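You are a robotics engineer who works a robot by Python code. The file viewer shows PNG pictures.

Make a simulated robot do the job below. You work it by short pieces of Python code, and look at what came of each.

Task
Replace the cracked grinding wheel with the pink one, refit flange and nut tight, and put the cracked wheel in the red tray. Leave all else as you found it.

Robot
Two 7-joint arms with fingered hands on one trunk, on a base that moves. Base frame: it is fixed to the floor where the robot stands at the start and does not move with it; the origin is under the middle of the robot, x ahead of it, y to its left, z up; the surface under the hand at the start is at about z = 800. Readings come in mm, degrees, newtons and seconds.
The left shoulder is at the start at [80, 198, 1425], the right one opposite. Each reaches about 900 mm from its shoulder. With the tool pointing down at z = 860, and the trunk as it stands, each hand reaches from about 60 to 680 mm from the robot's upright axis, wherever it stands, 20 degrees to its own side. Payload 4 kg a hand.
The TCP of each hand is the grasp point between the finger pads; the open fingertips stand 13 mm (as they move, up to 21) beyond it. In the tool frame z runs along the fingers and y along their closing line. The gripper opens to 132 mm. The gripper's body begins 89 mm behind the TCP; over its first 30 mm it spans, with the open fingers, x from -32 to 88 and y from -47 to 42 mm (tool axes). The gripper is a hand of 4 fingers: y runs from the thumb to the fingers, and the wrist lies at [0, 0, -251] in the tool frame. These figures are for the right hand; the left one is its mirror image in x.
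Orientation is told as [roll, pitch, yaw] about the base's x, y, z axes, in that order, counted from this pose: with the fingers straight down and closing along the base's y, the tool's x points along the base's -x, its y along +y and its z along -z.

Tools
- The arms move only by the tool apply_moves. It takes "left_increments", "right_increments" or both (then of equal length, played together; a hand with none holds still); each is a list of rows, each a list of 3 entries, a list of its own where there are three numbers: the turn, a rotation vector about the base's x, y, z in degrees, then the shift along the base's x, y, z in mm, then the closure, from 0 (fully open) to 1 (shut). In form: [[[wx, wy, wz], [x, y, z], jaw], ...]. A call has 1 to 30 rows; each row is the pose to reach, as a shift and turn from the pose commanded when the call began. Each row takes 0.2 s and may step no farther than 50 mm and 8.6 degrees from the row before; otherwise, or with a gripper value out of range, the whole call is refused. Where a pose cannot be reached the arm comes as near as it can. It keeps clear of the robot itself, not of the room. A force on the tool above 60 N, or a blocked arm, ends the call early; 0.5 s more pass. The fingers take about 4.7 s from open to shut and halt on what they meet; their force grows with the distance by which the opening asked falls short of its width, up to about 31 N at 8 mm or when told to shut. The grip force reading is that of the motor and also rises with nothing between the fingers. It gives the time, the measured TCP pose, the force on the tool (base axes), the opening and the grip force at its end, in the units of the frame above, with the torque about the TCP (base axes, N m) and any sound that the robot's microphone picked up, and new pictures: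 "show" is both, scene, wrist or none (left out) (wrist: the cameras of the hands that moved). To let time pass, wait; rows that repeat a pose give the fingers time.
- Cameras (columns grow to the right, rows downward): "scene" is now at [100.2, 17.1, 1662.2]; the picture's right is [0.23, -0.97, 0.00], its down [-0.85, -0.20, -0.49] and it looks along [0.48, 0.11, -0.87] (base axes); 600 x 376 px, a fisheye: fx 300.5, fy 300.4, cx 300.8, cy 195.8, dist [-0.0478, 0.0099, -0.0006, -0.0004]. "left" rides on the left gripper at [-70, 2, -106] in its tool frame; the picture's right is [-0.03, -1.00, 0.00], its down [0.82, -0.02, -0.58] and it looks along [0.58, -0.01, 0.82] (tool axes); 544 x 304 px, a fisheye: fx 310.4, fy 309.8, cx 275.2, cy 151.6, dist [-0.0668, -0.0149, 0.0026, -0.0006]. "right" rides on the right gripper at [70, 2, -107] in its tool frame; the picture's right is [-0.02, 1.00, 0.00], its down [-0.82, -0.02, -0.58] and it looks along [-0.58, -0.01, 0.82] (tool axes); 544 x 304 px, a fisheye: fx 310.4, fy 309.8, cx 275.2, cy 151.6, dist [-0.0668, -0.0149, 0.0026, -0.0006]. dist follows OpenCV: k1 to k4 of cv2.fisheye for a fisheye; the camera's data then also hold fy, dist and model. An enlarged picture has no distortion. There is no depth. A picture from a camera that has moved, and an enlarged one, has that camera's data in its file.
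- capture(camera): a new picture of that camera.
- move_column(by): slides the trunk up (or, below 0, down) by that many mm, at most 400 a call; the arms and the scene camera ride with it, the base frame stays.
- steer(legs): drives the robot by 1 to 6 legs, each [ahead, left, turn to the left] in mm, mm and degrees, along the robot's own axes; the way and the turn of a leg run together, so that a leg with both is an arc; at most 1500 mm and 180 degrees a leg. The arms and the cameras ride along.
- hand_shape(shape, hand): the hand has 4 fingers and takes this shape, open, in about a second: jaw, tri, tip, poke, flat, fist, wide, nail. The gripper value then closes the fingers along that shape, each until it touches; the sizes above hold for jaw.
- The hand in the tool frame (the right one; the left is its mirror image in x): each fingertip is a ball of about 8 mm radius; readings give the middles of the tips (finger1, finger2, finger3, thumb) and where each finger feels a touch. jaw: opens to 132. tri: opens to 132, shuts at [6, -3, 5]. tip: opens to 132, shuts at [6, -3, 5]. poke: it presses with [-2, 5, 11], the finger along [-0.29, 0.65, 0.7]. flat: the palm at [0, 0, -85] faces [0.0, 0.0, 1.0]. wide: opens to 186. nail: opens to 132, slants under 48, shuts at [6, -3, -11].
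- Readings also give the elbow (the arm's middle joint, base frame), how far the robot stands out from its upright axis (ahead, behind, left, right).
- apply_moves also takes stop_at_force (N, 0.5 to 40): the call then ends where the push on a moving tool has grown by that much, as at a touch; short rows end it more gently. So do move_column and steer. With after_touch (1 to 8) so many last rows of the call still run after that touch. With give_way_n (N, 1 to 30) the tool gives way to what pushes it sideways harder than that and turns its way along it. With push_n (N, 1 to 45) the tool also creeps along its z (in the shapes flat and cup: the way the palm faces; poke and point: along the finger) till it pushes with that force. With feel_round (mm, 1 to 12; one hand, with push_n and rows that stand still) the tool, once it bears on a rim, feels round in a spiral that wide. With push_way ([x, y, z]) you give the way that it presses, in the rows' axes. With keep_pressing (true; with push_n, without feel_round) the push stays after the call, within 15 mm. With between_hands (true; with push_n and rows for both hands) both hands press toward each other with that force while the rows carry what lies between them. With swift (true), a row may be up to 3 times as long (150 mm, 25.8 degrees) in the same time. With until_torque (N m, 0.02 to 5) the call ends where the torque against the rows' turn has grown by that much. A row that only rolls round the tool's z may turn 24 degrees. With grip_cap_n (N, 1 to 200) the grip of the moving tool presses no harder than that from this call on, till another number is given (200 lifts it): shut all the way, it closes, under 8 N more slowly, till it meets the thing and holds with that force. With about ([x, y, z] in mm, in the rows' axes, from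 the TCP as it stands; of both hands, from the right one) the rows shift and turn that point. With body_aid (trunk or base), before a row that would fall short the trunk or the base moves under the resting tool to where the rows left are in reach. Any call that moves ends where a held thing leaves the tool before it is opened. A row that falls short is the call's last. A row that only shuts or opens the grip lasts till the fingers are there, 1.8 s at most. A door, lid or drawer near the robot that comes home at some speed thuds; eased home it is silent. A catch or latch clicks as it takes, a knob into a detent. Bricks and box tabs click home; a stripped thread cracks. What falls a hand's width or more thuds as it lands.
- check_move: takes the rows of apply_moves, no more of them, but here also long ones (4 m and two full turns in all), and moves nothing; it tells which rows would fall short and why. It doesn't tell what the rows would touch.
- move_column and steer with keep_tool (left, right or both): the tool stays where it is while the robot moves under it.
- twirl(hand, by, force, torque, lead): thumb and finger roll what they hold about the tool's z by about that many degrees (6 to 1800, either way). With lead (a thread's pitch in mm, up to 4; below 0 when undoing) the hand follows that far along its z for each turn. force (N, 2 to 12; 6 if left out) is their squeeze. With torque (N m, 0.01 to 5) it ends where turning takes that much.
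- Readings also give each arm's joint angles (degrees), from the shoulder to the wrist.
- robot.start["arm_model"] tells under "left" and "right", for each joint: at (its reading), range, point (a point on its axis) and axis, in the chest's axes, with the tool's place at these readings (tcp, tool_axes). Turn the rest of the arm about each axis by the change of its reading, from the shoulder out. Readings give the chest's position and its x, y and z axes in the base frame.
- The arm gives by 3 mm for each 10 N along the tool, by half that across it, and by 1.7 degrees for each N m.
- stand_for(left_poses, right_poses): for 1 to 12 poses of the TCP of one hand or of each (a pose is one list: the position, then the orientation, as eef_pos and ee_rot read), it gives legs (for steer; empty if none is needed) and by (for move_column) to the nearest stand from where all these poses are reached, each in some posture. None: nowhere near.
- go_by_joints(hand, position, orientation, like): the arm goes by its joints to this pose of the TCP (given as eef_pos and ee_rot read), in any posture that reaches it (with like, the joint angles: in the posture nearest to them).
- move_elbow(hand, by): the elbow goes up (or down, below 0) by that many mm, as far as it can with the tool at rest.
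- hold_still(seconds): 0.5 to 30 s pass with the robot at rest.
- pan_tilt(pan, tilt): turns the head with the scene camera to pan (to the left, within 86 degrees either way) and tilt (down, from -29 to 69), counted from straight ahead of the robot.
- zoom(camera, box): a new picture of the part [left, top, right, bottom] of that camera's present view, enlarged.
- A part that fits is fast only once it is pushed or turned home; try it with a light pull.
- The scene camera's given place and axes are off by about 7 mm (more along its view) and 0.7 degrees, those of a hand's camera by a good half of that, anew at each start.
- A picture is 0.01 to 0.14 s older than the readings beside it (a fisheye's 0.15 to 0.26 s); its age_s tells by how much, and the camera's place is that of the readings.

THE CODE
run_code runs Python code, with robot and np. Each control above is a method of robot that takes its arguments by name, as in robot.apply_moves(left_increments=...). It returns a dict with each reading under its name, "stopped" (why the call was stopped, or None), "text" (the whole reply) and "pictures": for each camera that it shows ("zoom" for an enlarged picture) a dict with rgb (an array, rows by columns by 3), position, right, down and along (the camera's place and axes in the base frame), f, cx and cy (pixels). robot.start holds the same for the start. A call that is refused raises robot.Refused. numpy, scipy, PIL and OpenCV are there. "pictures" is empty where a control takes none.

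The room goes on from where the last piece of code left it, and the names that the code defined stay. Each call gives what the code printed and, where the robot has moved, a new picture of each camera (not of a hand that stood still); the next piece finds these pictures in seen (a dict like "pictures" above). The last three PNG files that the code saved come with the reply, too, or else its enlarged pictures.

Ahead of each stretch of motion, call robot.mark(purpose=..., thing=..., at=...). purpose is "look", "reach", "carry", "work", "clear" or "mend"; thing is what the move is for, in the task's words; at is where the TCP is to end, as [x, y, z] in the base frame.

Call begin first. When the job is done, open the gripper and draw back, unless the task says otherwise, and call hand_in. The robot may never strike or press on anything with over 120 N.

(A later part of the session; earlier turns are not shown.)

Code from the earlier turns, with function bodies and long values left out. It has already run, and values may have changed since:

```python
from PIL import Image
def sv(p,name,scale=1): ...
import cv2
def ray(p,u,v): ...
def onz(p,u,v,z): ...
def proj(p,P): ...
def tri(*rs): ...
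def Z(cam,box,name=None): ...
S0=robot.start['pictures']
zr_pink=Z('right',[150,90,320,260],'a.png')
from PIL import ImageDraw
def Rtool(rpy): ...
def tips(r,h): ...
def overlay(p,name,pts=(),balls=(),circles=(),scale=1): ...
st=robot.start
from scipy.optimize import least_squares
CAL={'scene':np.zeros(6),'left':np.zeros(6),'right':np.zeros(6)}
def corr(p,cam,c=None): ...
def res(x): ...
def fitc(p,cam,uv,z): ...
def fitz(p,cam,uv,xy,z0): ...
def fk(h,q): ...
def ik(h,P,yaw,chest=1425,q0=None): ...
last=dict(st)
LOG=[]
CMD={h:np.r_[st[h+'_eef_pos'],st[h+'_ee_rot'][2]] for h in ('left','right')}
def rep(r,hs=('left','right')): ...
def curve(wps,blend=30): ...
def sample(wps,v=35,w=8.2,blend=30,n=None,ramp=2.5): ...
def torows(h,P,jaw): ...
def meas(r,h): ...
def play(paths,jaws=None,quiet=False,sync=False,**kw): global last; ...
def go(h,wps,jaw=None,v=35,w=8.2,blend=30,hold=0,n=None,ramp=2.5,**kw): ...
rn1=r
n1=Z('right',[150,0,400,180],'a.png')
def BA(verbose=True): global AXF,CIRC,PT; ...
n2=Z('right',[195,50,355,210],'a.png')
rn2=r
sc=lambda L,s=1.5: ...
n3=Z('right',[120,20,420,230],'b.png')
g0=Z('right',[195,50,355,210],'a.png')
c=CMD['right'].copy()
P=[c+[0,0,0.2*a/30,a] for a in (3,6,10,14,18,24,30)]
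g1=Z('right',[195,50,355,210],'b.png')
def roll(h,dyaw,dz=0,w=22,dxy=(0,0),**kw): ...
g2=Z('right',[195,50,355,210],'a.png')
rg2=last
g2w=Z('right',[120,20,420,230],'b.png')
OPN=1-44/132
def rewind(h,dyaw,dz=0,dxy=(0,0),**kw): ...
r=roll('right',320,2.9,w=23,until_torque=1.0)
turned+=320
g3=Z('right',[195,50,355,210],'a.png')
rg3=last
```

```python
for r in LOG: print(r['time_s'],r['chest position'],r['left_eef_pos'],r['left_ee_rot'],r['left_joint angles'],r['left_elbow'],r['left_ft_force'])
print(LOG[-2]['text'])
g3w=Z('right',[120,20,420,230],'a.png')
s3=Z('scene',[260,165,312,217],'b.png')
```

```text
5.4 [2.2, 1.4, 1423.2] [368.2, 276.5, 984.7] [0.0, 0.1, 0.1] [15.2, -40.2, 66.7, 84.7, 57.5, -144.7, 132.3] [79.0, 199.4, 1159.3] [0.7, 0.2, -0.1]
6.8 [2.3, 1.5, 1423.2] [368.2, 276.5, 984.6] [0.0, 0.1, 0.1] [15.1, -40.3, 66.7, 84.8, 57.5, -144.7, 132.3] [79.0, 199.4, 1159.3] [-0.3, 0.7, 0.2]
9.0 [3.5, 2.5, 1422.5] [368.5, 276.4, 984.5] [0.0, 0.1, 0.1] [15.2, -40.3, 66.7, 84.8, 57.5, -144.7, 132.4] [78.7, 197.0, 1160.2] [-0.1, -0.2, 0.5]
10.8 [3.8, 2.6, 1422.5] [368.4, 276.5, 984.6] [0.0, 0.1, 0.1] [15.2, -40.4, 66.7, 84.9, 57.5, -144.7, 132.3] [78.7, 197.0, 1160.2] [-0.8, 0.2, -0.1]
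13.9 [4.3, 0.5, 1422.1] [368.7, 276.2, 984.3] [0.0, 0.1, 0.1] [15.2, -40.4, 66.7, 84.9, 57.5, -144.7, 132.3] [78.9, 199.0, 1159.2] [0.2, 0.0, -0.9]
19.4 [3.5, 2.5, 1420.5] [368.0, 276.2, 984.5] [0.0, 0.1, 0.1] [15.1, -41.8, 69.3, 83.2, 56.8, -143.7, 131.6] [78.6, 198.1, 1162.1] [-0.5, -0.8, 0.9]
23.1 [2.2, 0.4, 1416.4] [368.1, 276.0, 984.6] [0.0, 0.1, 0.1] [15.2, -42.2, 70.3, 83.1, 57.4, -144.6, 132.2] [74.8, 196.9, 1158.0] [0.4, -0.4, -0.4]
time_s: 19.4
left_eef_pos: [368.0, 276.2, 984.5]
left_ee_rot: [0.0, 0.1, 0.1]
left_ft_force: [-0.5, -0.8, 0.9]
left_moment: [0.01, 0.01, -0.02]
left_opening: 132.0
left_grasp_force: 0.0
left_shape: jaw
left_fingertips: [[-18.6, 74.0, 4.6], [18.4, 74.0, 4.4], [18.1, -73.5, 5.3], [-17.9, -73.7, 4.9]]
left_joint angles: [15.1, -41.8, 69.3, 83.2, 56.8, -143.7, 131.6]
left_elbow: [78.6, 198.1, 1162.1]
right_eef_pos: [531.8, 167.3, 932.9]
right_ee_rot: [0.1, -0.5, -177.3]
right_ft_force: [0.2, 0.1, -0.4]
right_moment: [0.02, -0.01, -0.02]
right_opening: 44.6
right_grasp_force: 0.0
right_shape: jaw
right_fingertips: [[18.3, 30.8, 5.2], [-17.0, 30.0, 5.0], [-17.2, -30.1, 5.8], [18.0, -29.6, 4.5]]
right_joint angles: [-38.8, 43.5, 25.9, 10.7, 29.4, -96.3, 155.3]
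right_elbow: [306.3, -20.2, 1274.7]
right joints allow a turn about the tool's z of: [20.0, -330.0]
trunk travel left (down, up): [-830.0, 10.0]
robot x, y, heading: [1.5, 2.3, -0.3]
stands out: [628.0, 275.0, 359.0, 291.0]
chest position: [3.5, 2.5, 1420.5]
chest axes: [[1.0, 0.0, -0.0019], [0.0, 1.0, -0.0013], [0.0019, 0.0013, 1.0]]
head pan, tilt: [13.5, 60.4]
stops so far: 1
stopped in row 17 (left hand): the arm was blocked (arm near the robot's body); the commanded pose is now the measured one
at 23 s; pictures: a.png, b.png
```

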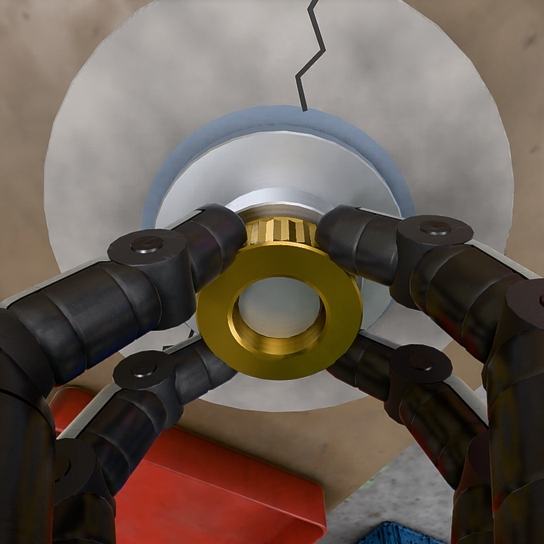

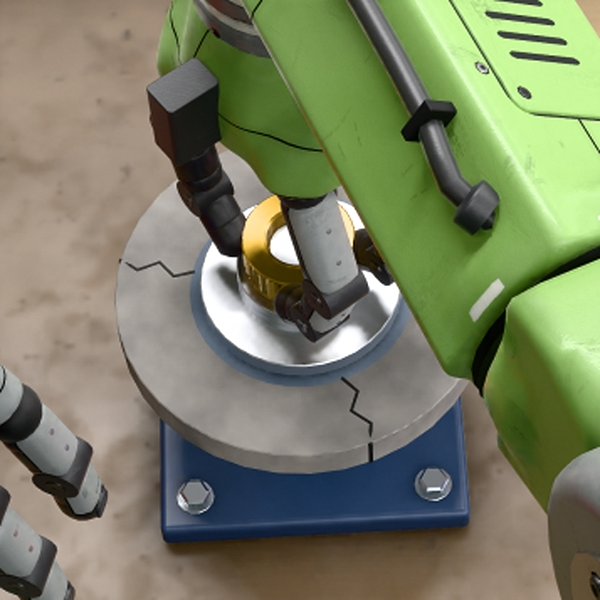

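```python
from scipy.ndimage import map_coordinates, gaussian_filter
def edgepts(p,cam,C,r,angs,win=8,sign=None,minmag=4):
    q=corr(p,cam); img=gaussian_filter(p['rgb'].astype(float),(0.8,0.8,0)); out=[]
    for a in np.radians(angs):
        e=np.array([np.cos(a),np.sin(a),0]); u0=proj(q,C+r*e)[0]; tg=proj(q,C+r*np.array([np.cos(a+.01),np.sin(a+.01),0]))[0]-u0
        n=np.array([tg[1],-tg[0]]); n/=np.linalg.norm(n)
        if n@(proj(q,C+(r+1)*e)[0]-u0)<0: n=-n
        t=np.arange(-win,win+.01,.25); uv=u0+t[:,None]*n
        if uv.min()<1 or uv[:,0].max()>img.shape[1]-2 or uv[:,1].max()>img.shape[0]-2: continue
        prof=np.stack([map_coordinates(img[...,k],[uv[:,1],uv[:,0]],order=1) for k in range(3)],1)
        g=np.gradient(prof,t,axis=0); m=np.linalg.norm(g,axis=1) if sign is None else g@np.array(sign)
        i=np.argmax(m)
        if m[i]>minmag and 0<i<len(t)-1: out.append(uv[i])
    return np.array(out)
def fit3(p,cam,uv,r,C0):
    q=corr(p,cam); rs=[ray(q,u,v) for u,v in uv]; o=rs[0][0]; D=np.array([x[1] for x in rs])
    def f(x):
        X=o+D*((x[2]-o[2])/D[:,2])[:,None]; return np.hypot(*(X[:,:2]-x[:2]).T)-r
    s=least_squares(f,C0,loss='cauchy',f_scale=0.15); return s.x,int((np.abs(s.fun)<.3).sum()),len(uv)
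def fitcirc(p,cam,C,r,angs=np.arange(0,360,3),wins=(12,5,3),sign=None):
    C=np.array(C,float)
    for w in wins:
        uv=edgepts(p,cam,C,r,angs,w,sign); C,a,b=fit3(p,cam,uv,r,C)
    return C,a,b
for nm,p in (('n3',n3),('g2w',g2w),('g3w',g3w)):
    a=fitcirc(p,'right',[532,165.5,895.6],74.4); b=fitcirc(p,'right',[532,165.5,933.5],21.67,sign=(-.7,0,.7)); print(nm,a,b,b[0]-a[0])
    overlay(corr(p,'right'),nm+'.png',circles=[(a[0],74.4),(b[0],21.67)],scale=1.5)
for nm,p in (('n2',n2),('g0',g0),('g1',g1),('g2',g2),('g3',g3)):
    b=fitcirc(p,'right',[532.5,165.5,932.5],21.67,sign=(-.7,0,.7),wins=(20,8,4)); print(nm,b)
```

```text
n3 (array([531.81, 165.18, 894.21]), 68, 76) (array([531.8 , 165.19, 930.49]), 107, 120) [-0.    0.01 36.27]
g2w (array([530.7 , 166.33, 895.85]), 68, 75) (array([530.84, 166.05, 933.46]), 99, 102) [ 0.14 -0.28 37.61]
g3w (array([531.61, 166.51, 894.53]), 69, 75) (array([532.03, 166.34, 933.28]), 100, 103) [ 0.41 -0.17 38.75]
n2 (array([532.06, 165.28, 930.84]), 103, 110)
g0 (array([531.7 , 165.89, 932.27]), 93, 101)
g1 (array([531.41, 165.69, 930.83]), 98, 106)
g2 (array([530.84, 166.  , 933.64]), 100, 100)
g3 (array([532.05, 166.27, 933.45]), 98, 103)
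at 23 s; pictures: n3.png, g2w.png, g3w.png
```

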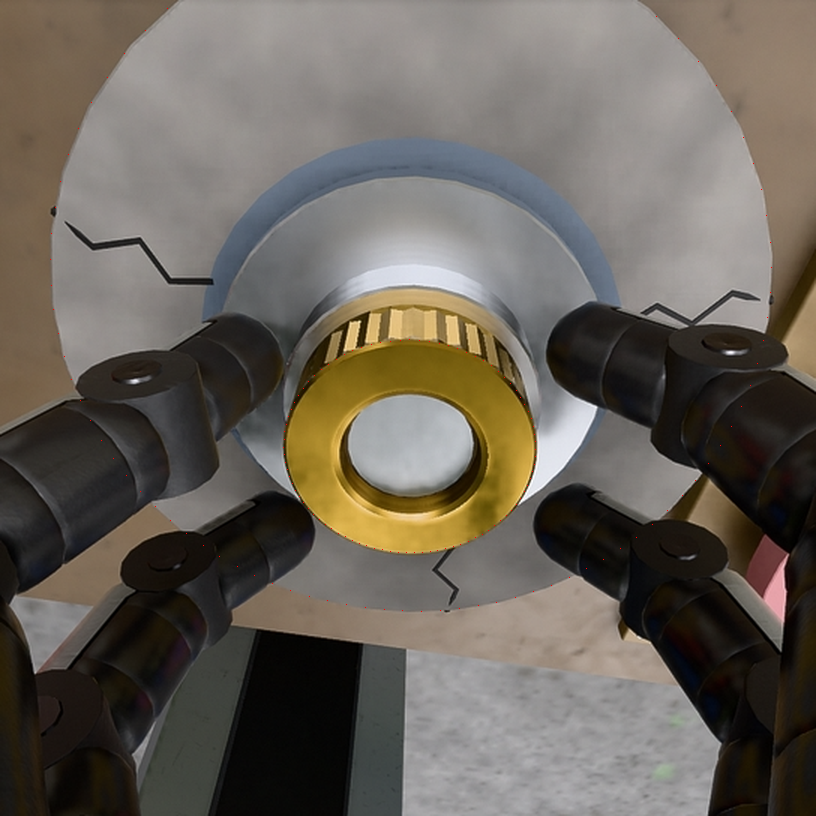

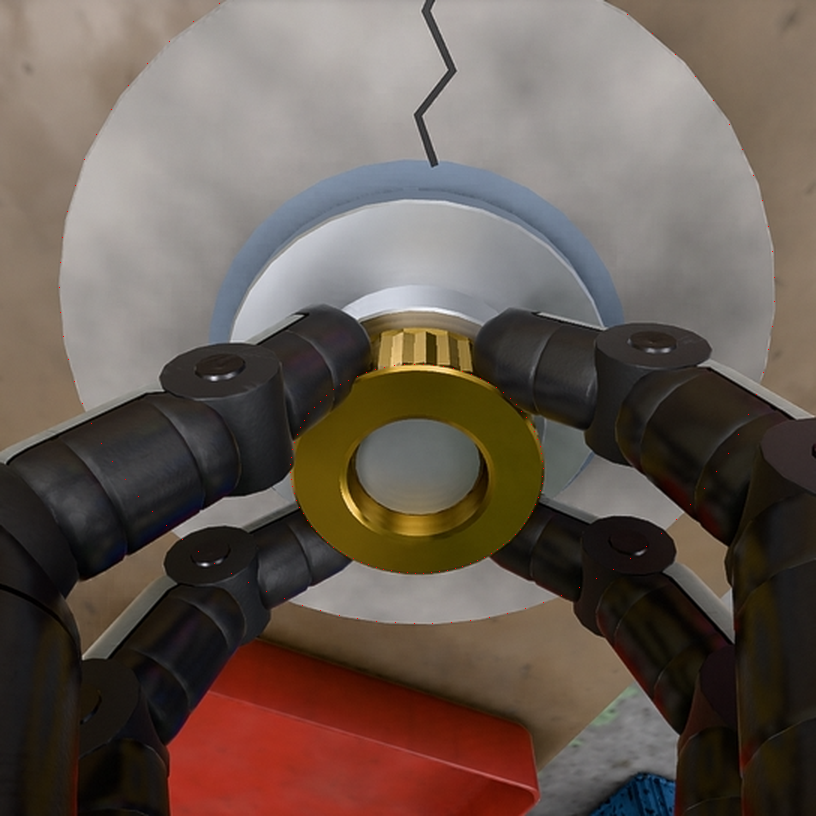

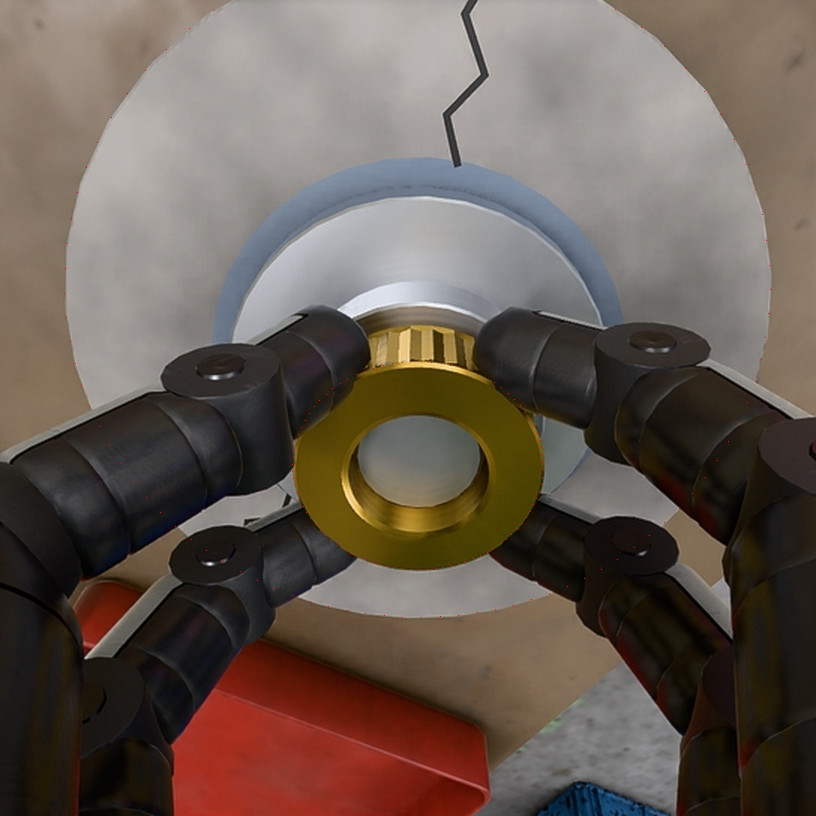

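```python
def nuth(guess,name=None,wheelz=895):
    p=Z('right',[120,20,420,230])
    a=fitcirc(p,'right',[531.5,166,wheelz],74.4); b=fitcirc(p,'right',a[0]+[0,0,guess],21.67,sign=(-.7,0,.7))
    if name: overlay(corr(p,'right'),name,circles=[(a[0],74.4),(b[0],21.67)],scale=1.5)
    print('wheel',a,'nut',b,'rel',b[0]-a[0],'nut top - tcp',b[0]-last['right_eef_pos']); return (b[0]-a[0])[2]
CMD['left']=meas(last,'left')
c=CMD['right'].copy(); P=sample([c,c+[-0.2,-0.6,-1.0,-303]],w=23,ramp=1.5); P=np.vstack([c,c,P,P[-1]]); J=[OPN]*(len(P)-1)+[1]
PL=sample([CMD['left'],[415,345,990,-28]],n=len(P)-3); PL=np.vstack([CMD['left'],PL,PL[-1],PL[-1]])
r=play({'right':P,'left':PL},{'right':J})
if not r['stopped']:
    r=roll('right',300,2.9,w=23,until_torque=1.0)
    h=nuth(40,'a.png')
```

```text
t 31.2 stopped: None chest [2.9, 0.3, 1414.8]
right pos [532.3, 167.0, 933.5] rot [-0.1, -0.6, -160.3] F [-0.3, 1.6, -0.1] M [-0.02, 0.04, 0.01] open 23.7 grip 28.3
   tips [[17.7, 18.1, 4.9], [-18.1, 19.3, 4.0], [-18.2, -18.8, 3.8], [19.1, -15.5, 4.1]] q [-38.8, 42.3, 26.5, 13.4, 30.7, -99.3, 139.6]
left pos [412.8, 344.6, 991.8] rot [-0.2, -0.2, -28.0] F [-0.3, 0.6, 0.4] M [0.01, 0.01, -0.01] open 132.0 grip 0.0
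   tips [[-18.6, 74.0, 4.6], [18.4, 74.0, 4.4], [18.1, -73.5, 5.3], [-17.9, -73.7, 4.9]] q [23.9, -25.5, 66.3, 71.9, 60.0, -147.5, 97.8]
   extra {'right_touch': [[14.8, 14.3, 3.7], [-14.5, 16.4, 4.1], [-15.0, -15.1, 4.8], [15.5, -12.1, 4.3]], "left joints allow a turn about the tool's z of": [280.0, -90.0], "right joints allow a turn about the tool's z of": [30.0, -310.0], 'stops so far': 1}
t 34.8 stopped: None chest [4.4, 2.8, 1414.8]
right pos [532.9, 166.0, 933.8] rot [0.1, -0.2, 139.7] F [2.2, -2.0, -2.1] M [0.01, 0.08, -0.03] open 23.5 grip 30.8
   tips [[18.3, 17.1, 3.5], [-18.1, 19.3, 4.0], [-18.2, -18.8, 3.8], [19.0, -15.0, 4.0]] q [-38.8, 43.8, 8.8, 38.0, 36.0, -110.4, -155.2]
   extra {'right_touch': [[16.1, 14.2, 3.7], [-15.4, 17.0, 5.2], [-16.0, -14.4, 3.6], [17.0, -12.0, 4.4]], "right joints allow a turn about the tool's z of": [330.0, -10.0], 'stops so far': 1}
wheel (array([530.41, 166.4 , 894.39]), 66, 79) nut (array([530.87, 166.2 , 934.47]), 87, 94) rel [ 0.46 -0.2  40.08] nut top - tcp [-2.03  0.2   0.67]
at 35 s; pictures: scene, right, left, a.png
```

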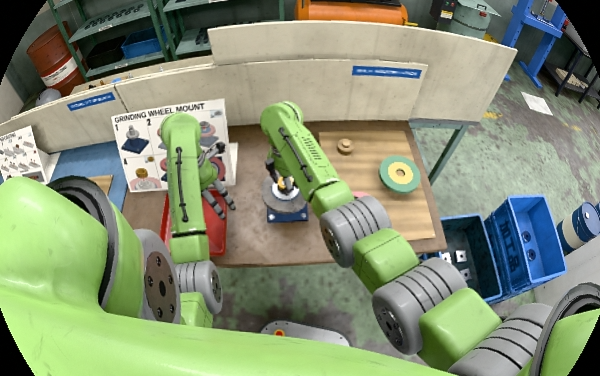

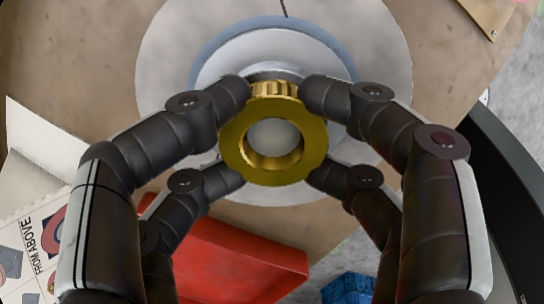

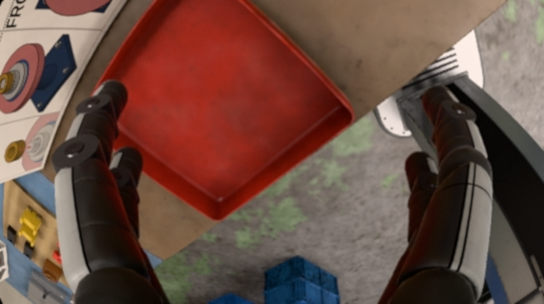

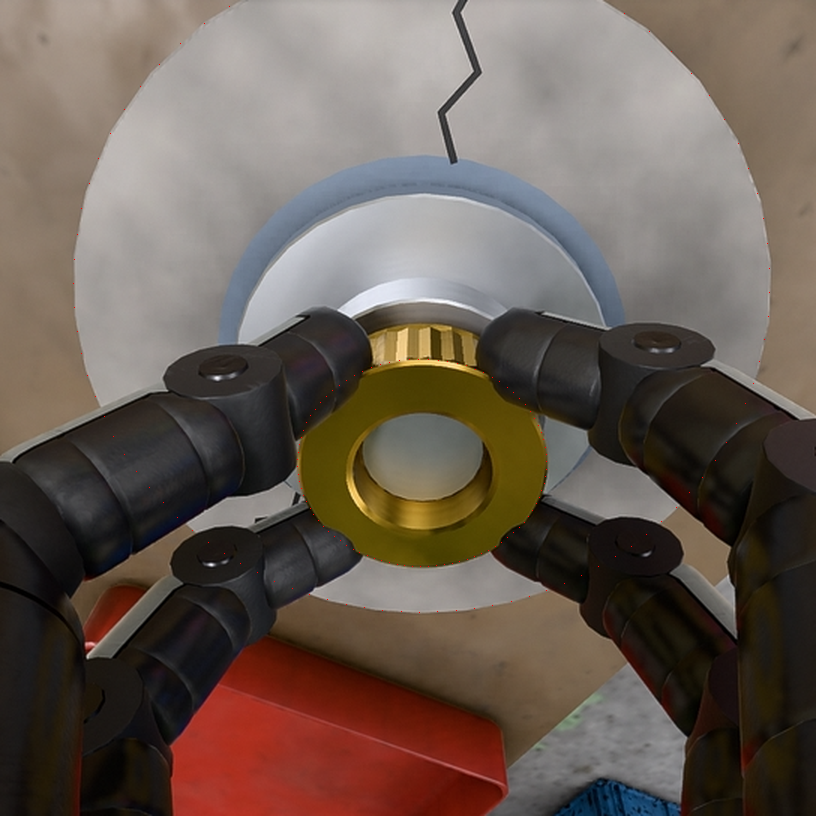

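```python
H=[36.27,37.61,38.75,40.08]
def stroke(dz=-1.6,dxy=(0,0)):
    r=rewind('right',-300,dz,dxy,quiet=True)
    if r['stopped']: rep(r); return None
    r=roll('right',300,2.9,w=23,until_torque=1.0)
    if r['stopped']: return None
    H.append(nuth(H[-1]+1.5,'a.png')); return H[-1]-H[-2]
d=stroke(-3.5,(-0.3,-0.2))
if d is not None and 1.0<d<1.7: d=stroke()
print(H)
```

```text
t 44.3 stopped: None chest [3.9, 2.4, 1411.4]
right pos [531.3, 166.2, 934.8] rot [0.2, -0.5, 139.9] F [-2.7, 1.0, -2.6] M [0.02, 0.01, -0.01] open 23.7 grip 31.3
   tips [[17.9, 17.7, 3.2], [-18.3, 18.1, 4.3], [-17.8, -18.7, 4.4], [19.9, -17.1, 4.3]] q [-38.7, 42.2, 13.7, 34.1, 35.9, -109.8, -155.8]
   extra {'right_touch': [[15.8, 15.1, 3.0], [-14.1, 13.8, 4.8], [-16.1, -13.3, 4.3], [16.3, -13.4, 3.6]], "right joints allow a turn about the tool's z of": [330.0, -10.0], 'stops so far': 1}
wheel (array([531.14, 166.05, 894.98]), 65, 76) nut (array([531.87, 165.77, 936.29]), 105, 107) rel [ 0.73 -0.28 41.31] nut top - tcp [ 0.57 -0.43  1.49]
t 53.9 stopped: None chest [4.0, 2.6, 1404.1]
right pos [532.0, 166.8, 937.6] rot [-0.1, -0.1, 139.7] F [-0.3, -0.2, -2.1] M [-0.03, 0.0, 0.0] open 23.3 grip 31.3
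   tips [[17.9, 17.8, 4.4], [-18.2, 19.1, 3.8], [-18.0, -18.6, 3.6], [19.7, -15.3, 3.0]] q [-38.8, 41.1, 15.6, 35.4, 36.7, -112.1, -154.3]
   extra {'right_touch': [[15.9, 14.9, 5.0], [-14.8, 16.6, 4.4], [-16.8, -15.0, 3.9], [15.9, -13.0, 2.7]], "right joints allow a turn about the tool's z of": [330.0, -20.0], 'stops so far': 1}
wheel (array([532.45, 165.26, 893.26]), 61, 74) nut (array([532.25, 166.45, 939.24]), 98, 110) rel [-0.2   1.2  45.98] nut top - tcp [ 0.25 -0.35  1.64]
[36.27, 37.61, 38.75, 40.08, np.float64(41.306996651272584), np.float64(45.98137973854216)]
at 54 s; pictures: scene, a.png
```

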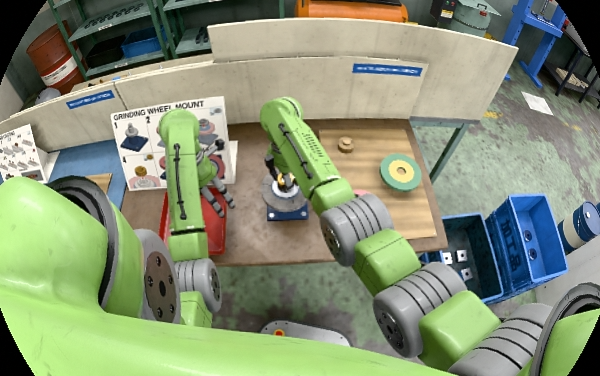

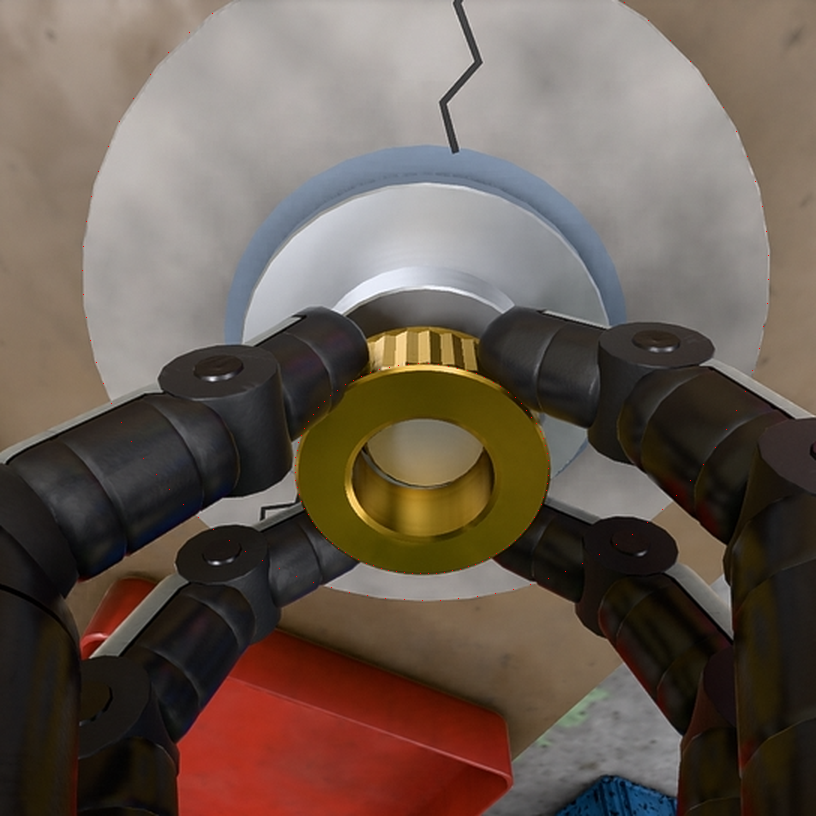

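```python
NUT_OFF=dict(pos=np.array(last['right_eef_pos']),h=H[-1],cmd=CMD['right'].copy())
print(NUT_OFF)
def topview(p,cam,z,x0,x1,y0,y1,s=1.5,name='a.png'):
    q=corr(p,cam); xs=np.arange(x1,x0,-1/s); ys=np.arange(y1,y0,-1/s); Y,X=np.meshgrid(ys,xs)
    uv=proj(q,np.c_[X.ravel(),Y.ravel(),np.full(X.size,z)]).astype(np.float32)
    im=cv2.remap(p['rgb'],uv[:,0].reshape(X.shape),uv[:,1].reshape(X.shape),cv2.INTER_CUBIC)
    im=Image.fromarray(im); d=ImageDraw.Draw(im)
    for x in range(int(np.ceil(x0/50))*50,x1,50):
        for y in range(int(np.ceil(y0/50))*50,y1,50):
            u,v=(y1-y)*s,(x1-x)*s; d.ellipse([u-1.5,v-1.5,u+1.5,v+1.5],fill='cyan')
            if x%100==0 and y%100==0: d.text((u+3,v),f'{x},{y}',fill='cyan')
    im.save(name)
sw=Z('scene',[200,140,360,290]); topview(sw,'scene',800,260,700,-150,450,name='a.png')
lt=Z('left',[90,0,380,240],'c.png'); topview(lt,'left',838,200,600,250,650,s=2,name='b.png')
```

```text
{'pos': array([532. , 166.8, 937.6]), 'h': np.float64(45.98137973854216), 'cmd': array([531.3, 166.5, 938.4, 139.7])}
at 54 s; pictures: a.png, c.png, b.png
```

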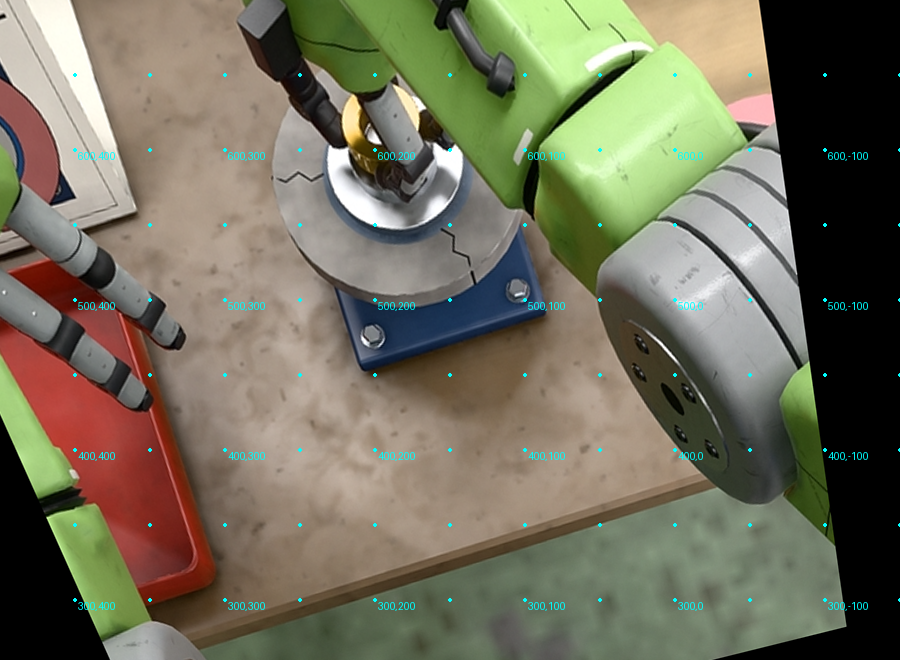

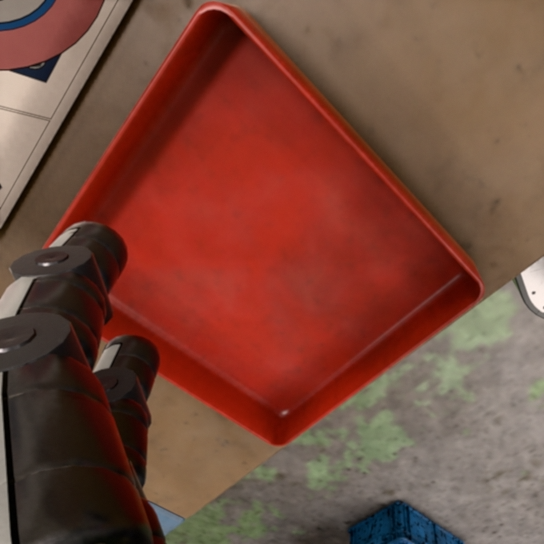

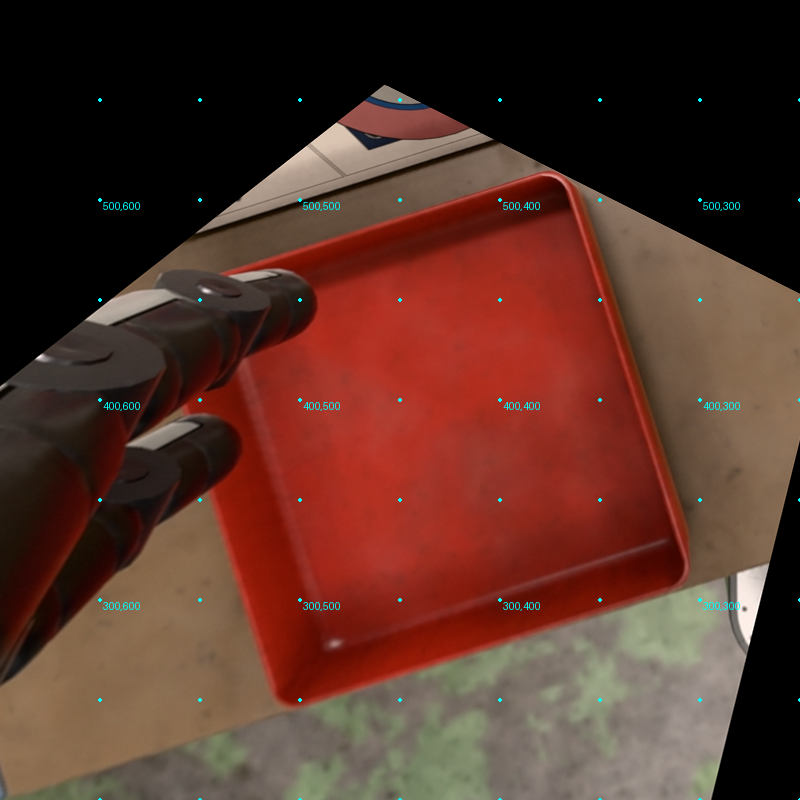

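```python
AX=np.array([531.5,166.0])
c=CMD['right'].copy(); CMD['left']=meas(last,'left')
PR=np.vstack([c+[0,0,3,0],c+[0,0,9,0],sample([c+[0,0,9,0],c+[0,0,40,0],[550,-300,975,90]],v=42,blend=22,ramp=2.5)])
PL=sample([CMD['left'],[500,215,985,-58],[AX[0],AX[1],960,-70]],n=len(PR)-6,blend=40); PL=np.vstack([CMD['left']]*6+[PL])
ck=robot.check_move(right_increments=torows('right',PR,1),left_increments=torows('left',PL,1-52/132)); print(len(PR),ck['text'])
if ck['text'].startswith('every'):
    robot.mark(purpose='carry',thing='nut',at=[550,-300,975])
    r=play({'right':PR,'left':PL},{'left':1-52/132})
    f1=Z('left',[150,0,400,200],'a.png'); rf1=r
    sf1=Z('scene',[260,160,312,217],'b.png')
```

```text
17 every row is in reach
left fingertips at the last pose, as now bent (base frame): [[607.0, 175.0, 955.0], [595.0, 209.0, 955.0], [456.0, 158.0, 955.0], [468.0, 125.0, 955.0]]
right fingertips at the last pose, as now bent (base frame): [[533.0, -318.0, 969.0], [532.0, -282.0, 970.0], [569.0, -282.0, 970.0], [567.0, -320.0, 971.0]]
t 58.5 stopped: None chest [3.9, -0.7, 1406.0]
right pos [550.2, -301.0, 973.6] rot [0.1, -0.2, 89.9] F [0.0, -0.2, -1.9] M [0.01, 0.0, 0.0] open 23.2 grip 31.3
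   tips [[17.9, 17.8, 4.4], [-18.2, 19.1, 3.8], [-18.0, -18.6, 3.6], [19.1, -16.8, 3.8]] q [12.5, 7.8, 45.0, 55.1, 52.6, -137.9, -140.1]
left pos [531.5, 166.6, 959.7] rot [0.2, -0.1, -70.3] F [-0.2, -0.4, 0.1] M [0.01, 0.03, 0.01] open 51.4 grip 0.2
   tips [[-18.3, 34.2, 4.4], [17.8, 33.6, 5.2], [18.0, -33.5, 5.0], [-18.5, -33.9, 4.7]] q [-4.0, -1.7, 51.6, 57.3, 51.1, -136.1, 74.8]
   extra {'right_touch': [[15.6, 13.7, 5.2], [-15.5, 15.9, 4.2], [-16.6, -15.2, 3.6], [16.2, -12.9, 4.3]], "left joints allow a turn about the tool's z of": [260.0, -110.0], "right joints allow a turn about the tool's z of": [330.0, -40.0], 'stops so far': 1}
at 59 s; pictures: scene, right, left, a.png, b.png
```

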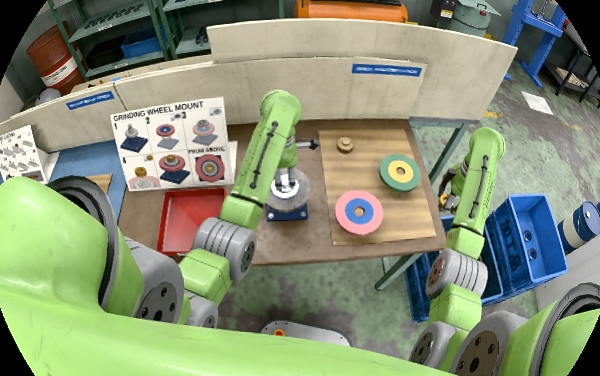

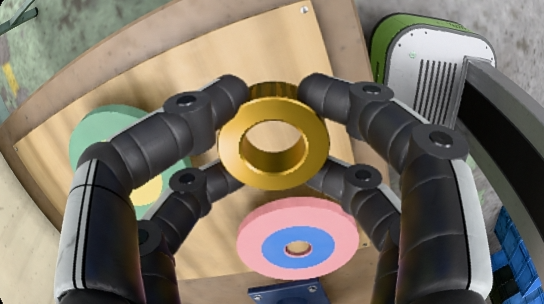

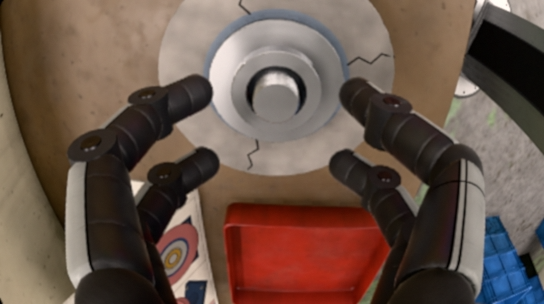

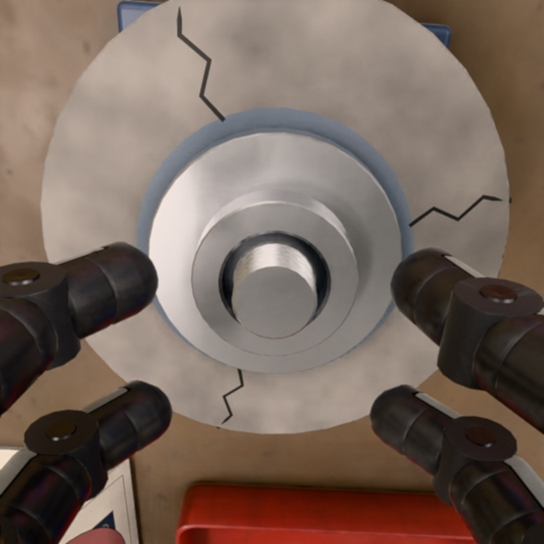

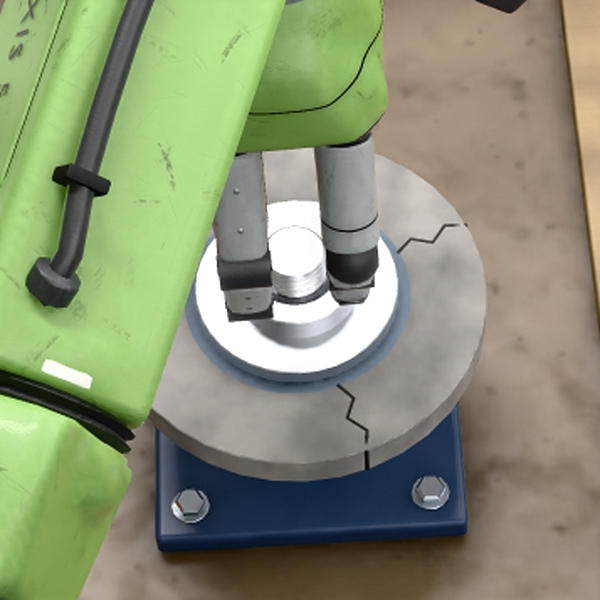

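```python
Z('scene',[110,95,235,198],'b.png')
a=fitcirc(f1,'left',[531.5,166,895],74.4); b=fitcirc(f1,'left',a[0]+[0,0,8],39.5,wins=(6,4,3)); c=fitcirc(f1,'left',a[0]+[0,0,20.5],24.66,wins=(6,4,3)); d=fitcirc(f1,'left',a[0]+[0,0,32.5],11.1,wins=(6,4,3))
print(a,b,c,d,sep='\n')
overlay(corr(f1,'left'),'a.png',balls=[(P,8) for P in tips(rf1,'left')],circles=[(a[0],74.4),(b[0],39.5),(c[0],24.66),(d[0],11.1)],scale=2)
zp_s=Z('scene',[330,185,390,243],'c.png'); zp_r=Z('right',[225,180,370,295])
print('pink scene',fitcirc(zp_s,'scene',[531,-64,850],44.8),'right',fitcirc(zp_r,'right',[531,-64,850],44.8),fitcirc(zr_pink,'right',[531,-64,850],44.8))
```

```text
(array([529.43, 167.14, 894.54]), 73, 81)
(array([529.32, 167.15, 902.79]), 97, 111)
(array([529.51, 167.02, 915.69]), 76, 117)
(array([529.98, 166.2 , 930.19]), 84, 104)
pink scene (array([532.26, -64.2 , 848.35]), 120, 120) right (array([528.59, -62.53, 849.39]), 120, 120) (array([531.11, -65.5 , 849.45]), 120, 120)
at 59 s; pictures: b.png, a.png, c.png
```

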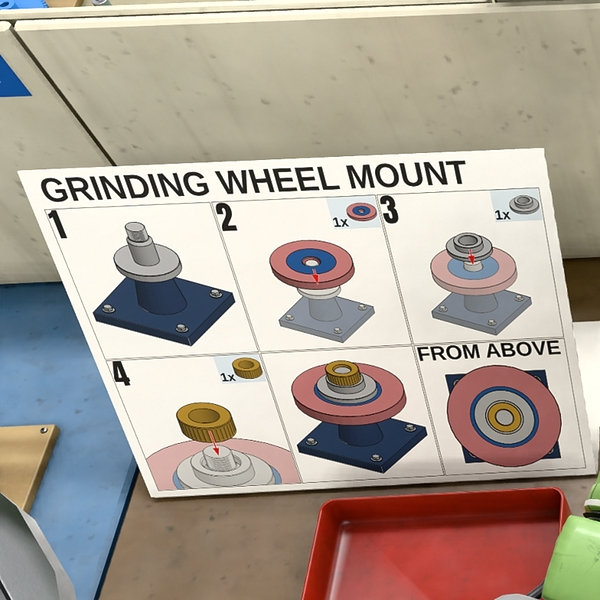

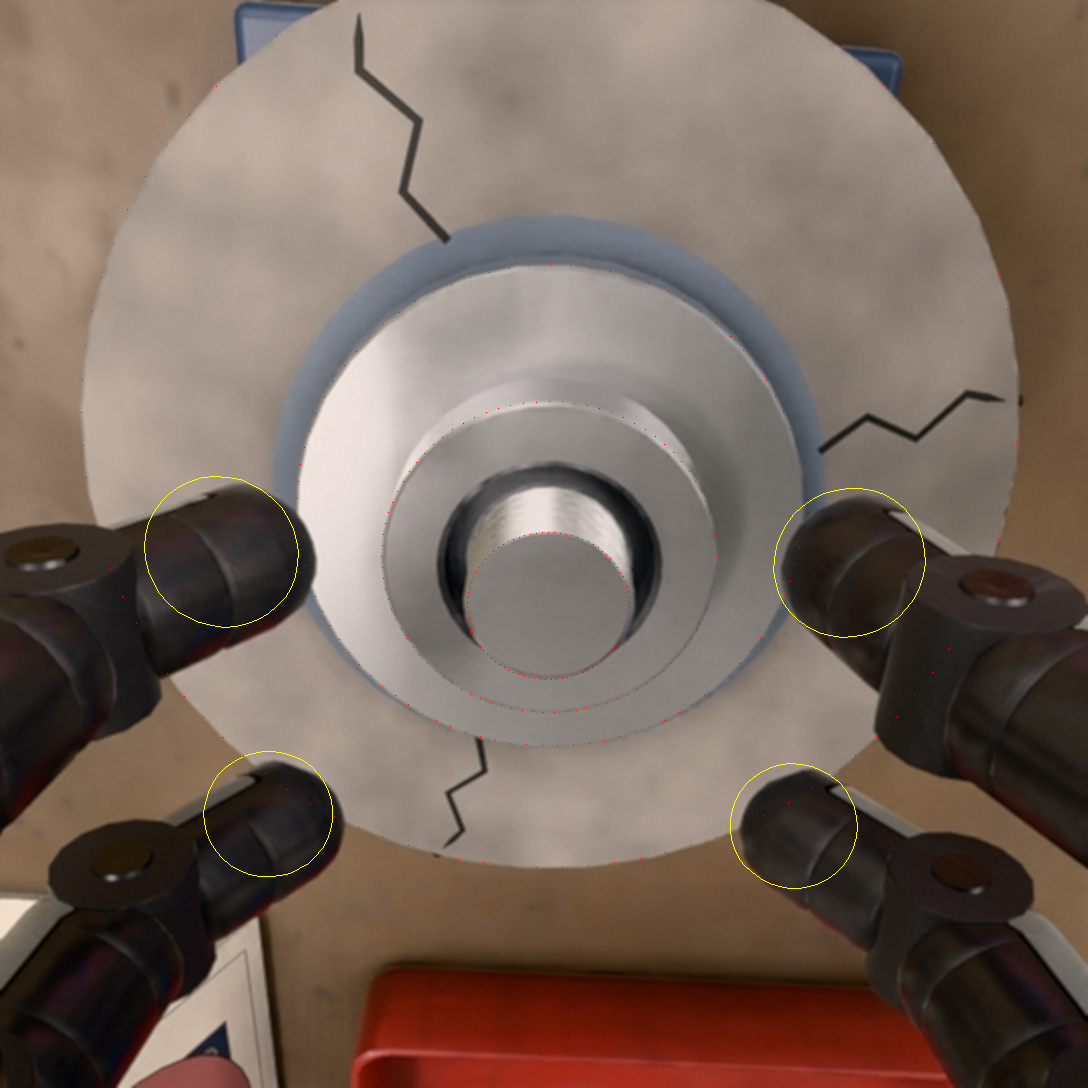

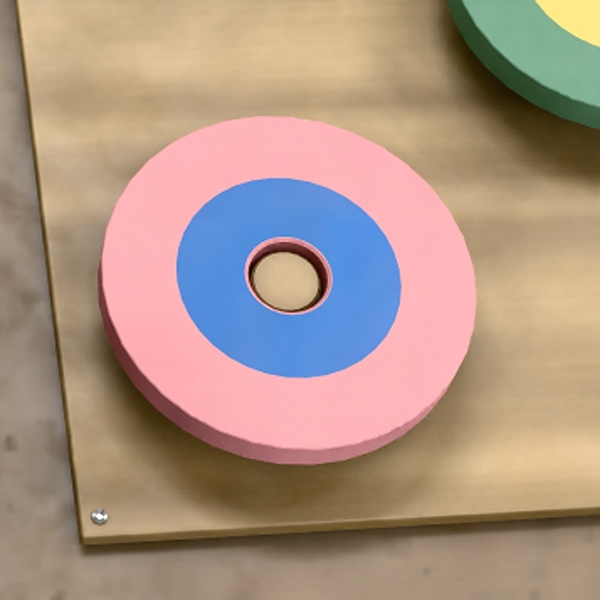

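```python
CAL['left']=CAL['left']+[-1.2,-0.4,0,0,0,0]
robot.mark(purpose='reach',thing='flange',at=[531,166.3,915])
r=go('left',[[531,166.2,915,-70]],v=5,ramp=1,stop_at_force=3)
f2=Z('left',[130,20,430,230]); rf2=r
a=fitcirc(f2,'left',[531,166,895],74.4); c=fitcirc(f2,'left',a[0]+[0,0,20.5],24.66,wins=(6,4,3)); print(a,c)
overlay(corr(f2,'left'),'a.png',balls=[(P,8) for P in tips(r,'left')],circles=[(a[0],74.4),(c[0],24.66)],scale=1.6)
```

```text
t 61.4 stopped: stopped in row 11 (left hand): the force on the tool changed by as much as was asked; the commanded pose now lies on the row's line, as far along as the tool got chest [4.3, -0.7, 1405.9]
left pos [532.4, 168.3, 918.1] rot [0.0, 0.1, -70.2] F [0.1, 0.2, 0.2] M [0.05, 0.01, -0.02] open 51.7 grip 0.1
   tips [[-18.3, 34.2, 4.4], [17.8, 33.6, 5.2], [18.0, -33.5, 5.0], [-18.5, -33.9, 4.7]] q [-3.8, 0.0, 44.7, 57.1, 45.1, -127.1, 68.7]
   extra {'right_touch': [[15.7, 15.2, 5.2], [-15.2, 16.0, 3.9], [-15.5, -14.5, 4.5], [16.0, -12.9, 4.0]], "left joints allow a turn about the tool's z of": [250.0, -110.0], 'stops so far': 1, 'stopped in row 11 (left hand)': "the force on the tool changed by as much as was asked; the commanded pose now lies on the row's line, as far along as the tool got"}
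(array([532.43, 167.01, 894.37]), 68, 77) (array([532.27, 168.07, 913.56]), 95, 110)
at 61 s; pictures: scene, left, a.png
```

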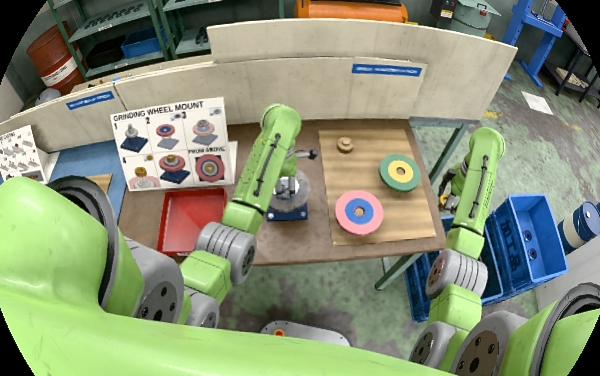

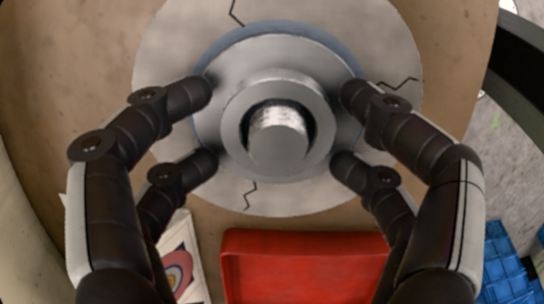

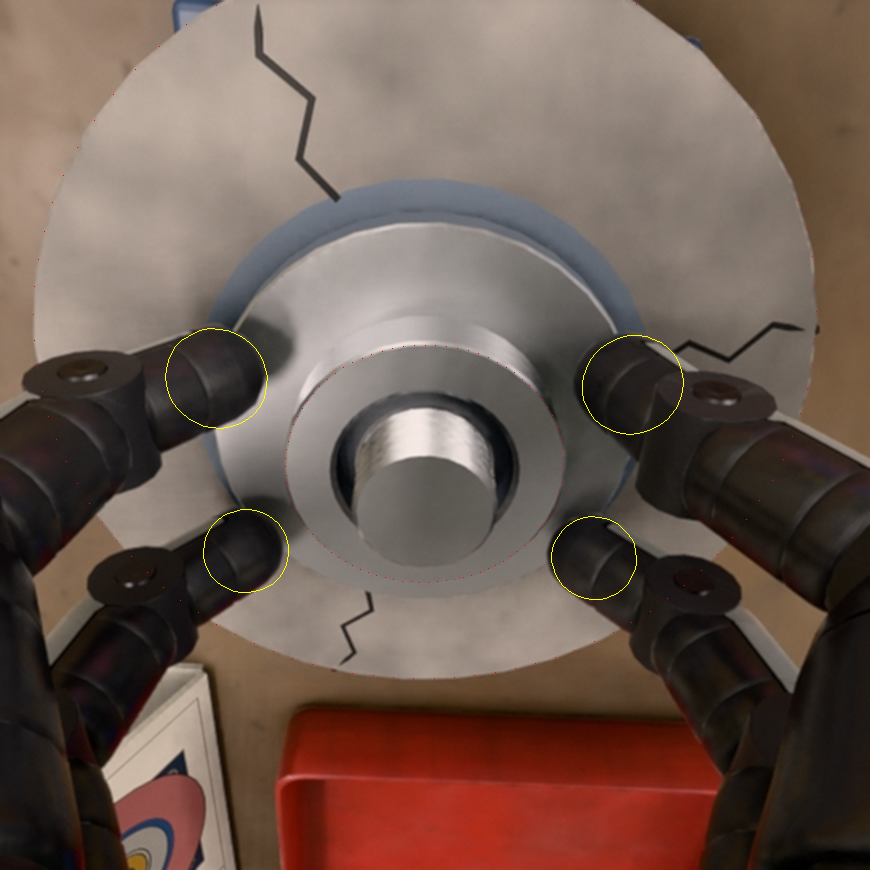

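```python
def camtool(p,r,h):
    R=Rtool(r[h+'_ee_rot']); return R.T@(p['position']-np.array(r[h+'_eef_pos'])), R.T@np.stack([p['right'],p['down'],p['along']],1)
np.set_printoptions(precision=4)
for p,rr,h in ((S0['left'],st,'left'),(f1,rf1,'left'),(f2,rf2,'left'),(S0['right'],st,'right'),(n1,rn1,'right'),(n2,rn2,'right'),(g2,rg2,'right'),(g3,rg3,'right')):
    t,A=camtool(p,rr,h); print(h,t,A[:,0],A[:,2])
np.set_printoptions(precision=2)
c=CMD['left']+[0,-0.3,-0.4,0]
r=play({'left':[c,c,c]},{'left':[1-48/132,1,1]})
f3=Z('left',[130,20,430,230],'a.png'); rf3=r
```

```text
left [ -70.803     1.6764 -105.8   ] [-0.0235 -0.9997 -0.0006] [ 0.5771 -0.0141  0.8165]
left [ -69.7488    2.1258 -106.6717] [-0.0265 -0.9996 -0.0002] [ 0.5786 -0.0155  0.8154]
left [ -70.4611    3.1562 -105.8231] [-0.0245 -0.9997 -0.0012] [ 0.5783 -0.0152  0.8157]
right [  70.6128   -0.1    -107.3234] [-0.0228  0.9997  0.0012] [-0.577  -0.0142  0.8167]
right [  69.5433    2.2388 -109.6073] [-0.0256  0.9996  0.0011] [-0.577  -0.0157  0.8165]
right [  70.3234    2.6937 -108.6378] [-0.025   0.9997  0.    ] [-0.5754 -0.0143  0.8176]
right [  69.6557    2.6333 -109.0486] [-0.026   0.9997 -0.0024] [-0.5774 -0.013   0.8163]
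right [  69.8023    2.9989 -107.3757] [-0.027   0.9996 -0.0003] [-0.5764 -0.0154  0.817 ]
t 63.3 stopped: None chest [4.0, -0.8, 1406.0]
left pos [531.4, 167.8, 917.6] rot [0.1, 0.0, -70.3] F [0.2, -0.6, -0.6] M [-0.02, -0.04, 0.03] open 31.8 grip 30.7
   tips [[-18.2, 23.0, 3.8], [18.1, 21.4, 3.8], [17.6, -20.8, 3.7], [-20.4, -22.1, 4.2]] q [-3.8, -0.3, 44.6, 57.4, 44.9, -126.8, 68.5]
   extra {'left_mean force': [0.41, 0.26, 0.63], 'left_touch': [[-14.9, 19.6, 5.0], [14.8, 17.1, 4.3], [15.0, -18.4, 4.6], [-17.0, -19.3, 4.1]], 'right_mean force': [-0.15, -0.03, -1.11], 'right_touch': [[15.9, 14.2, 5.6], [-14.8, 16.1, 3.5], [-16.5, -15.0, 3.6], [15.7, -13.2, 3.3]], "left joints allow a turn about the tool's z of": [250.0, -110.0], 'stops so far': 1}
at 63 s; pictures: scene, left, a.png
```

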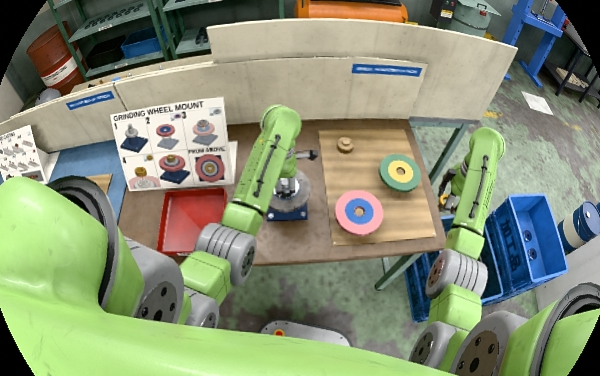

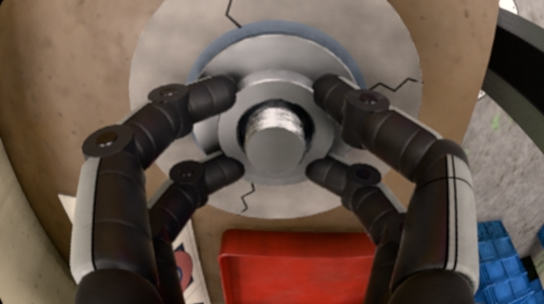

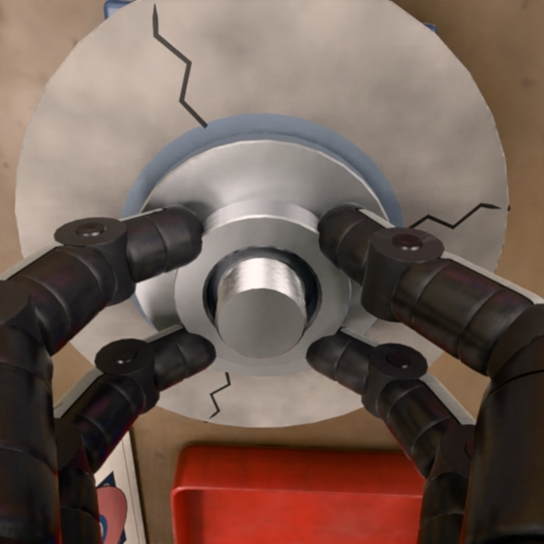

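```python
FL_GRASP=CMD['left'].copy(); FL_READ=[np.array(rf2['left_eef_pos']),np.array(rf3['left_eef_pos'])]
CT={'left':(np.array([-70.2,2.2,-106.1]),camtool(f1,rf1,'left')[1]*.34+camtool(f2,rf2,'left')[1]*.33+camtool(S0['left'],st,'left')[1]*.33),
    'right':(np.array([70,2.1,-107.6]),camtool(n1,rn1,'right')[1]*.34+camtool(g3,rg3,'right')[1]*.33+camtool(n2,rn2,'right')[1]*.33)}
def handpic(p,h):
    "picture with its camera placed relative to the TCP (base axes), free of the position noise"
    t,A=CT[h]; B=np.stack([p['right'],p['down'],p['along']],1); R=B@np.linalg.inv(A)
    q=dict(p); q['position']=R@t; return q
robot.mark(purpose='carry',thing='flange',at=[402,150,822])
r=go('left',[CMD['left']+[0,0,52,0]],v=5,ramp=1,stop_at_force=14)
f4=Z('left',[130,20,430,230],'a.png'); rf4=r
sf4=Z('scene',[255,150,320,215],'b.png')
```

```text
t 66.2 stopped: None chest [4.4, -0.7, 1406.0]
left pos [530.6, 166.5, 968.9] rot [0.0, 0.1, -70.2] F [-0.2, 0.3, -3.4] M [0.0, -0.01, 0.01] open 32.0 grip 30.5
   tips [[-18.2, 23.0, 3.8], [18.1, 21.4, 3.8], [17.6, -20.8, 3.7], [-20.4, -22.1, 4.2]] q [-4.0, -2.8, 54.9, 55.8, 52.1, -137.5, 75.9]
   extra {'left_touch': [[-15.4, 20.0, 4.1], [15.7, 18.3, 5.3], [15.1, -18.0, 4.3], [-16.8, -19.2, 4.2]], 'right_touch': [[15.2, 14.2, 4.7], [-15.0, 16.2, 4.2], [-15.9, -16.0, 4.1], [16.4, -13.1, 4.6]], "left joints allow a turn about the tool's z of": [270.0, -110.0], 'stops so far': 1}
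at 66 s; pictures: scene, left, a.png, b.png
```

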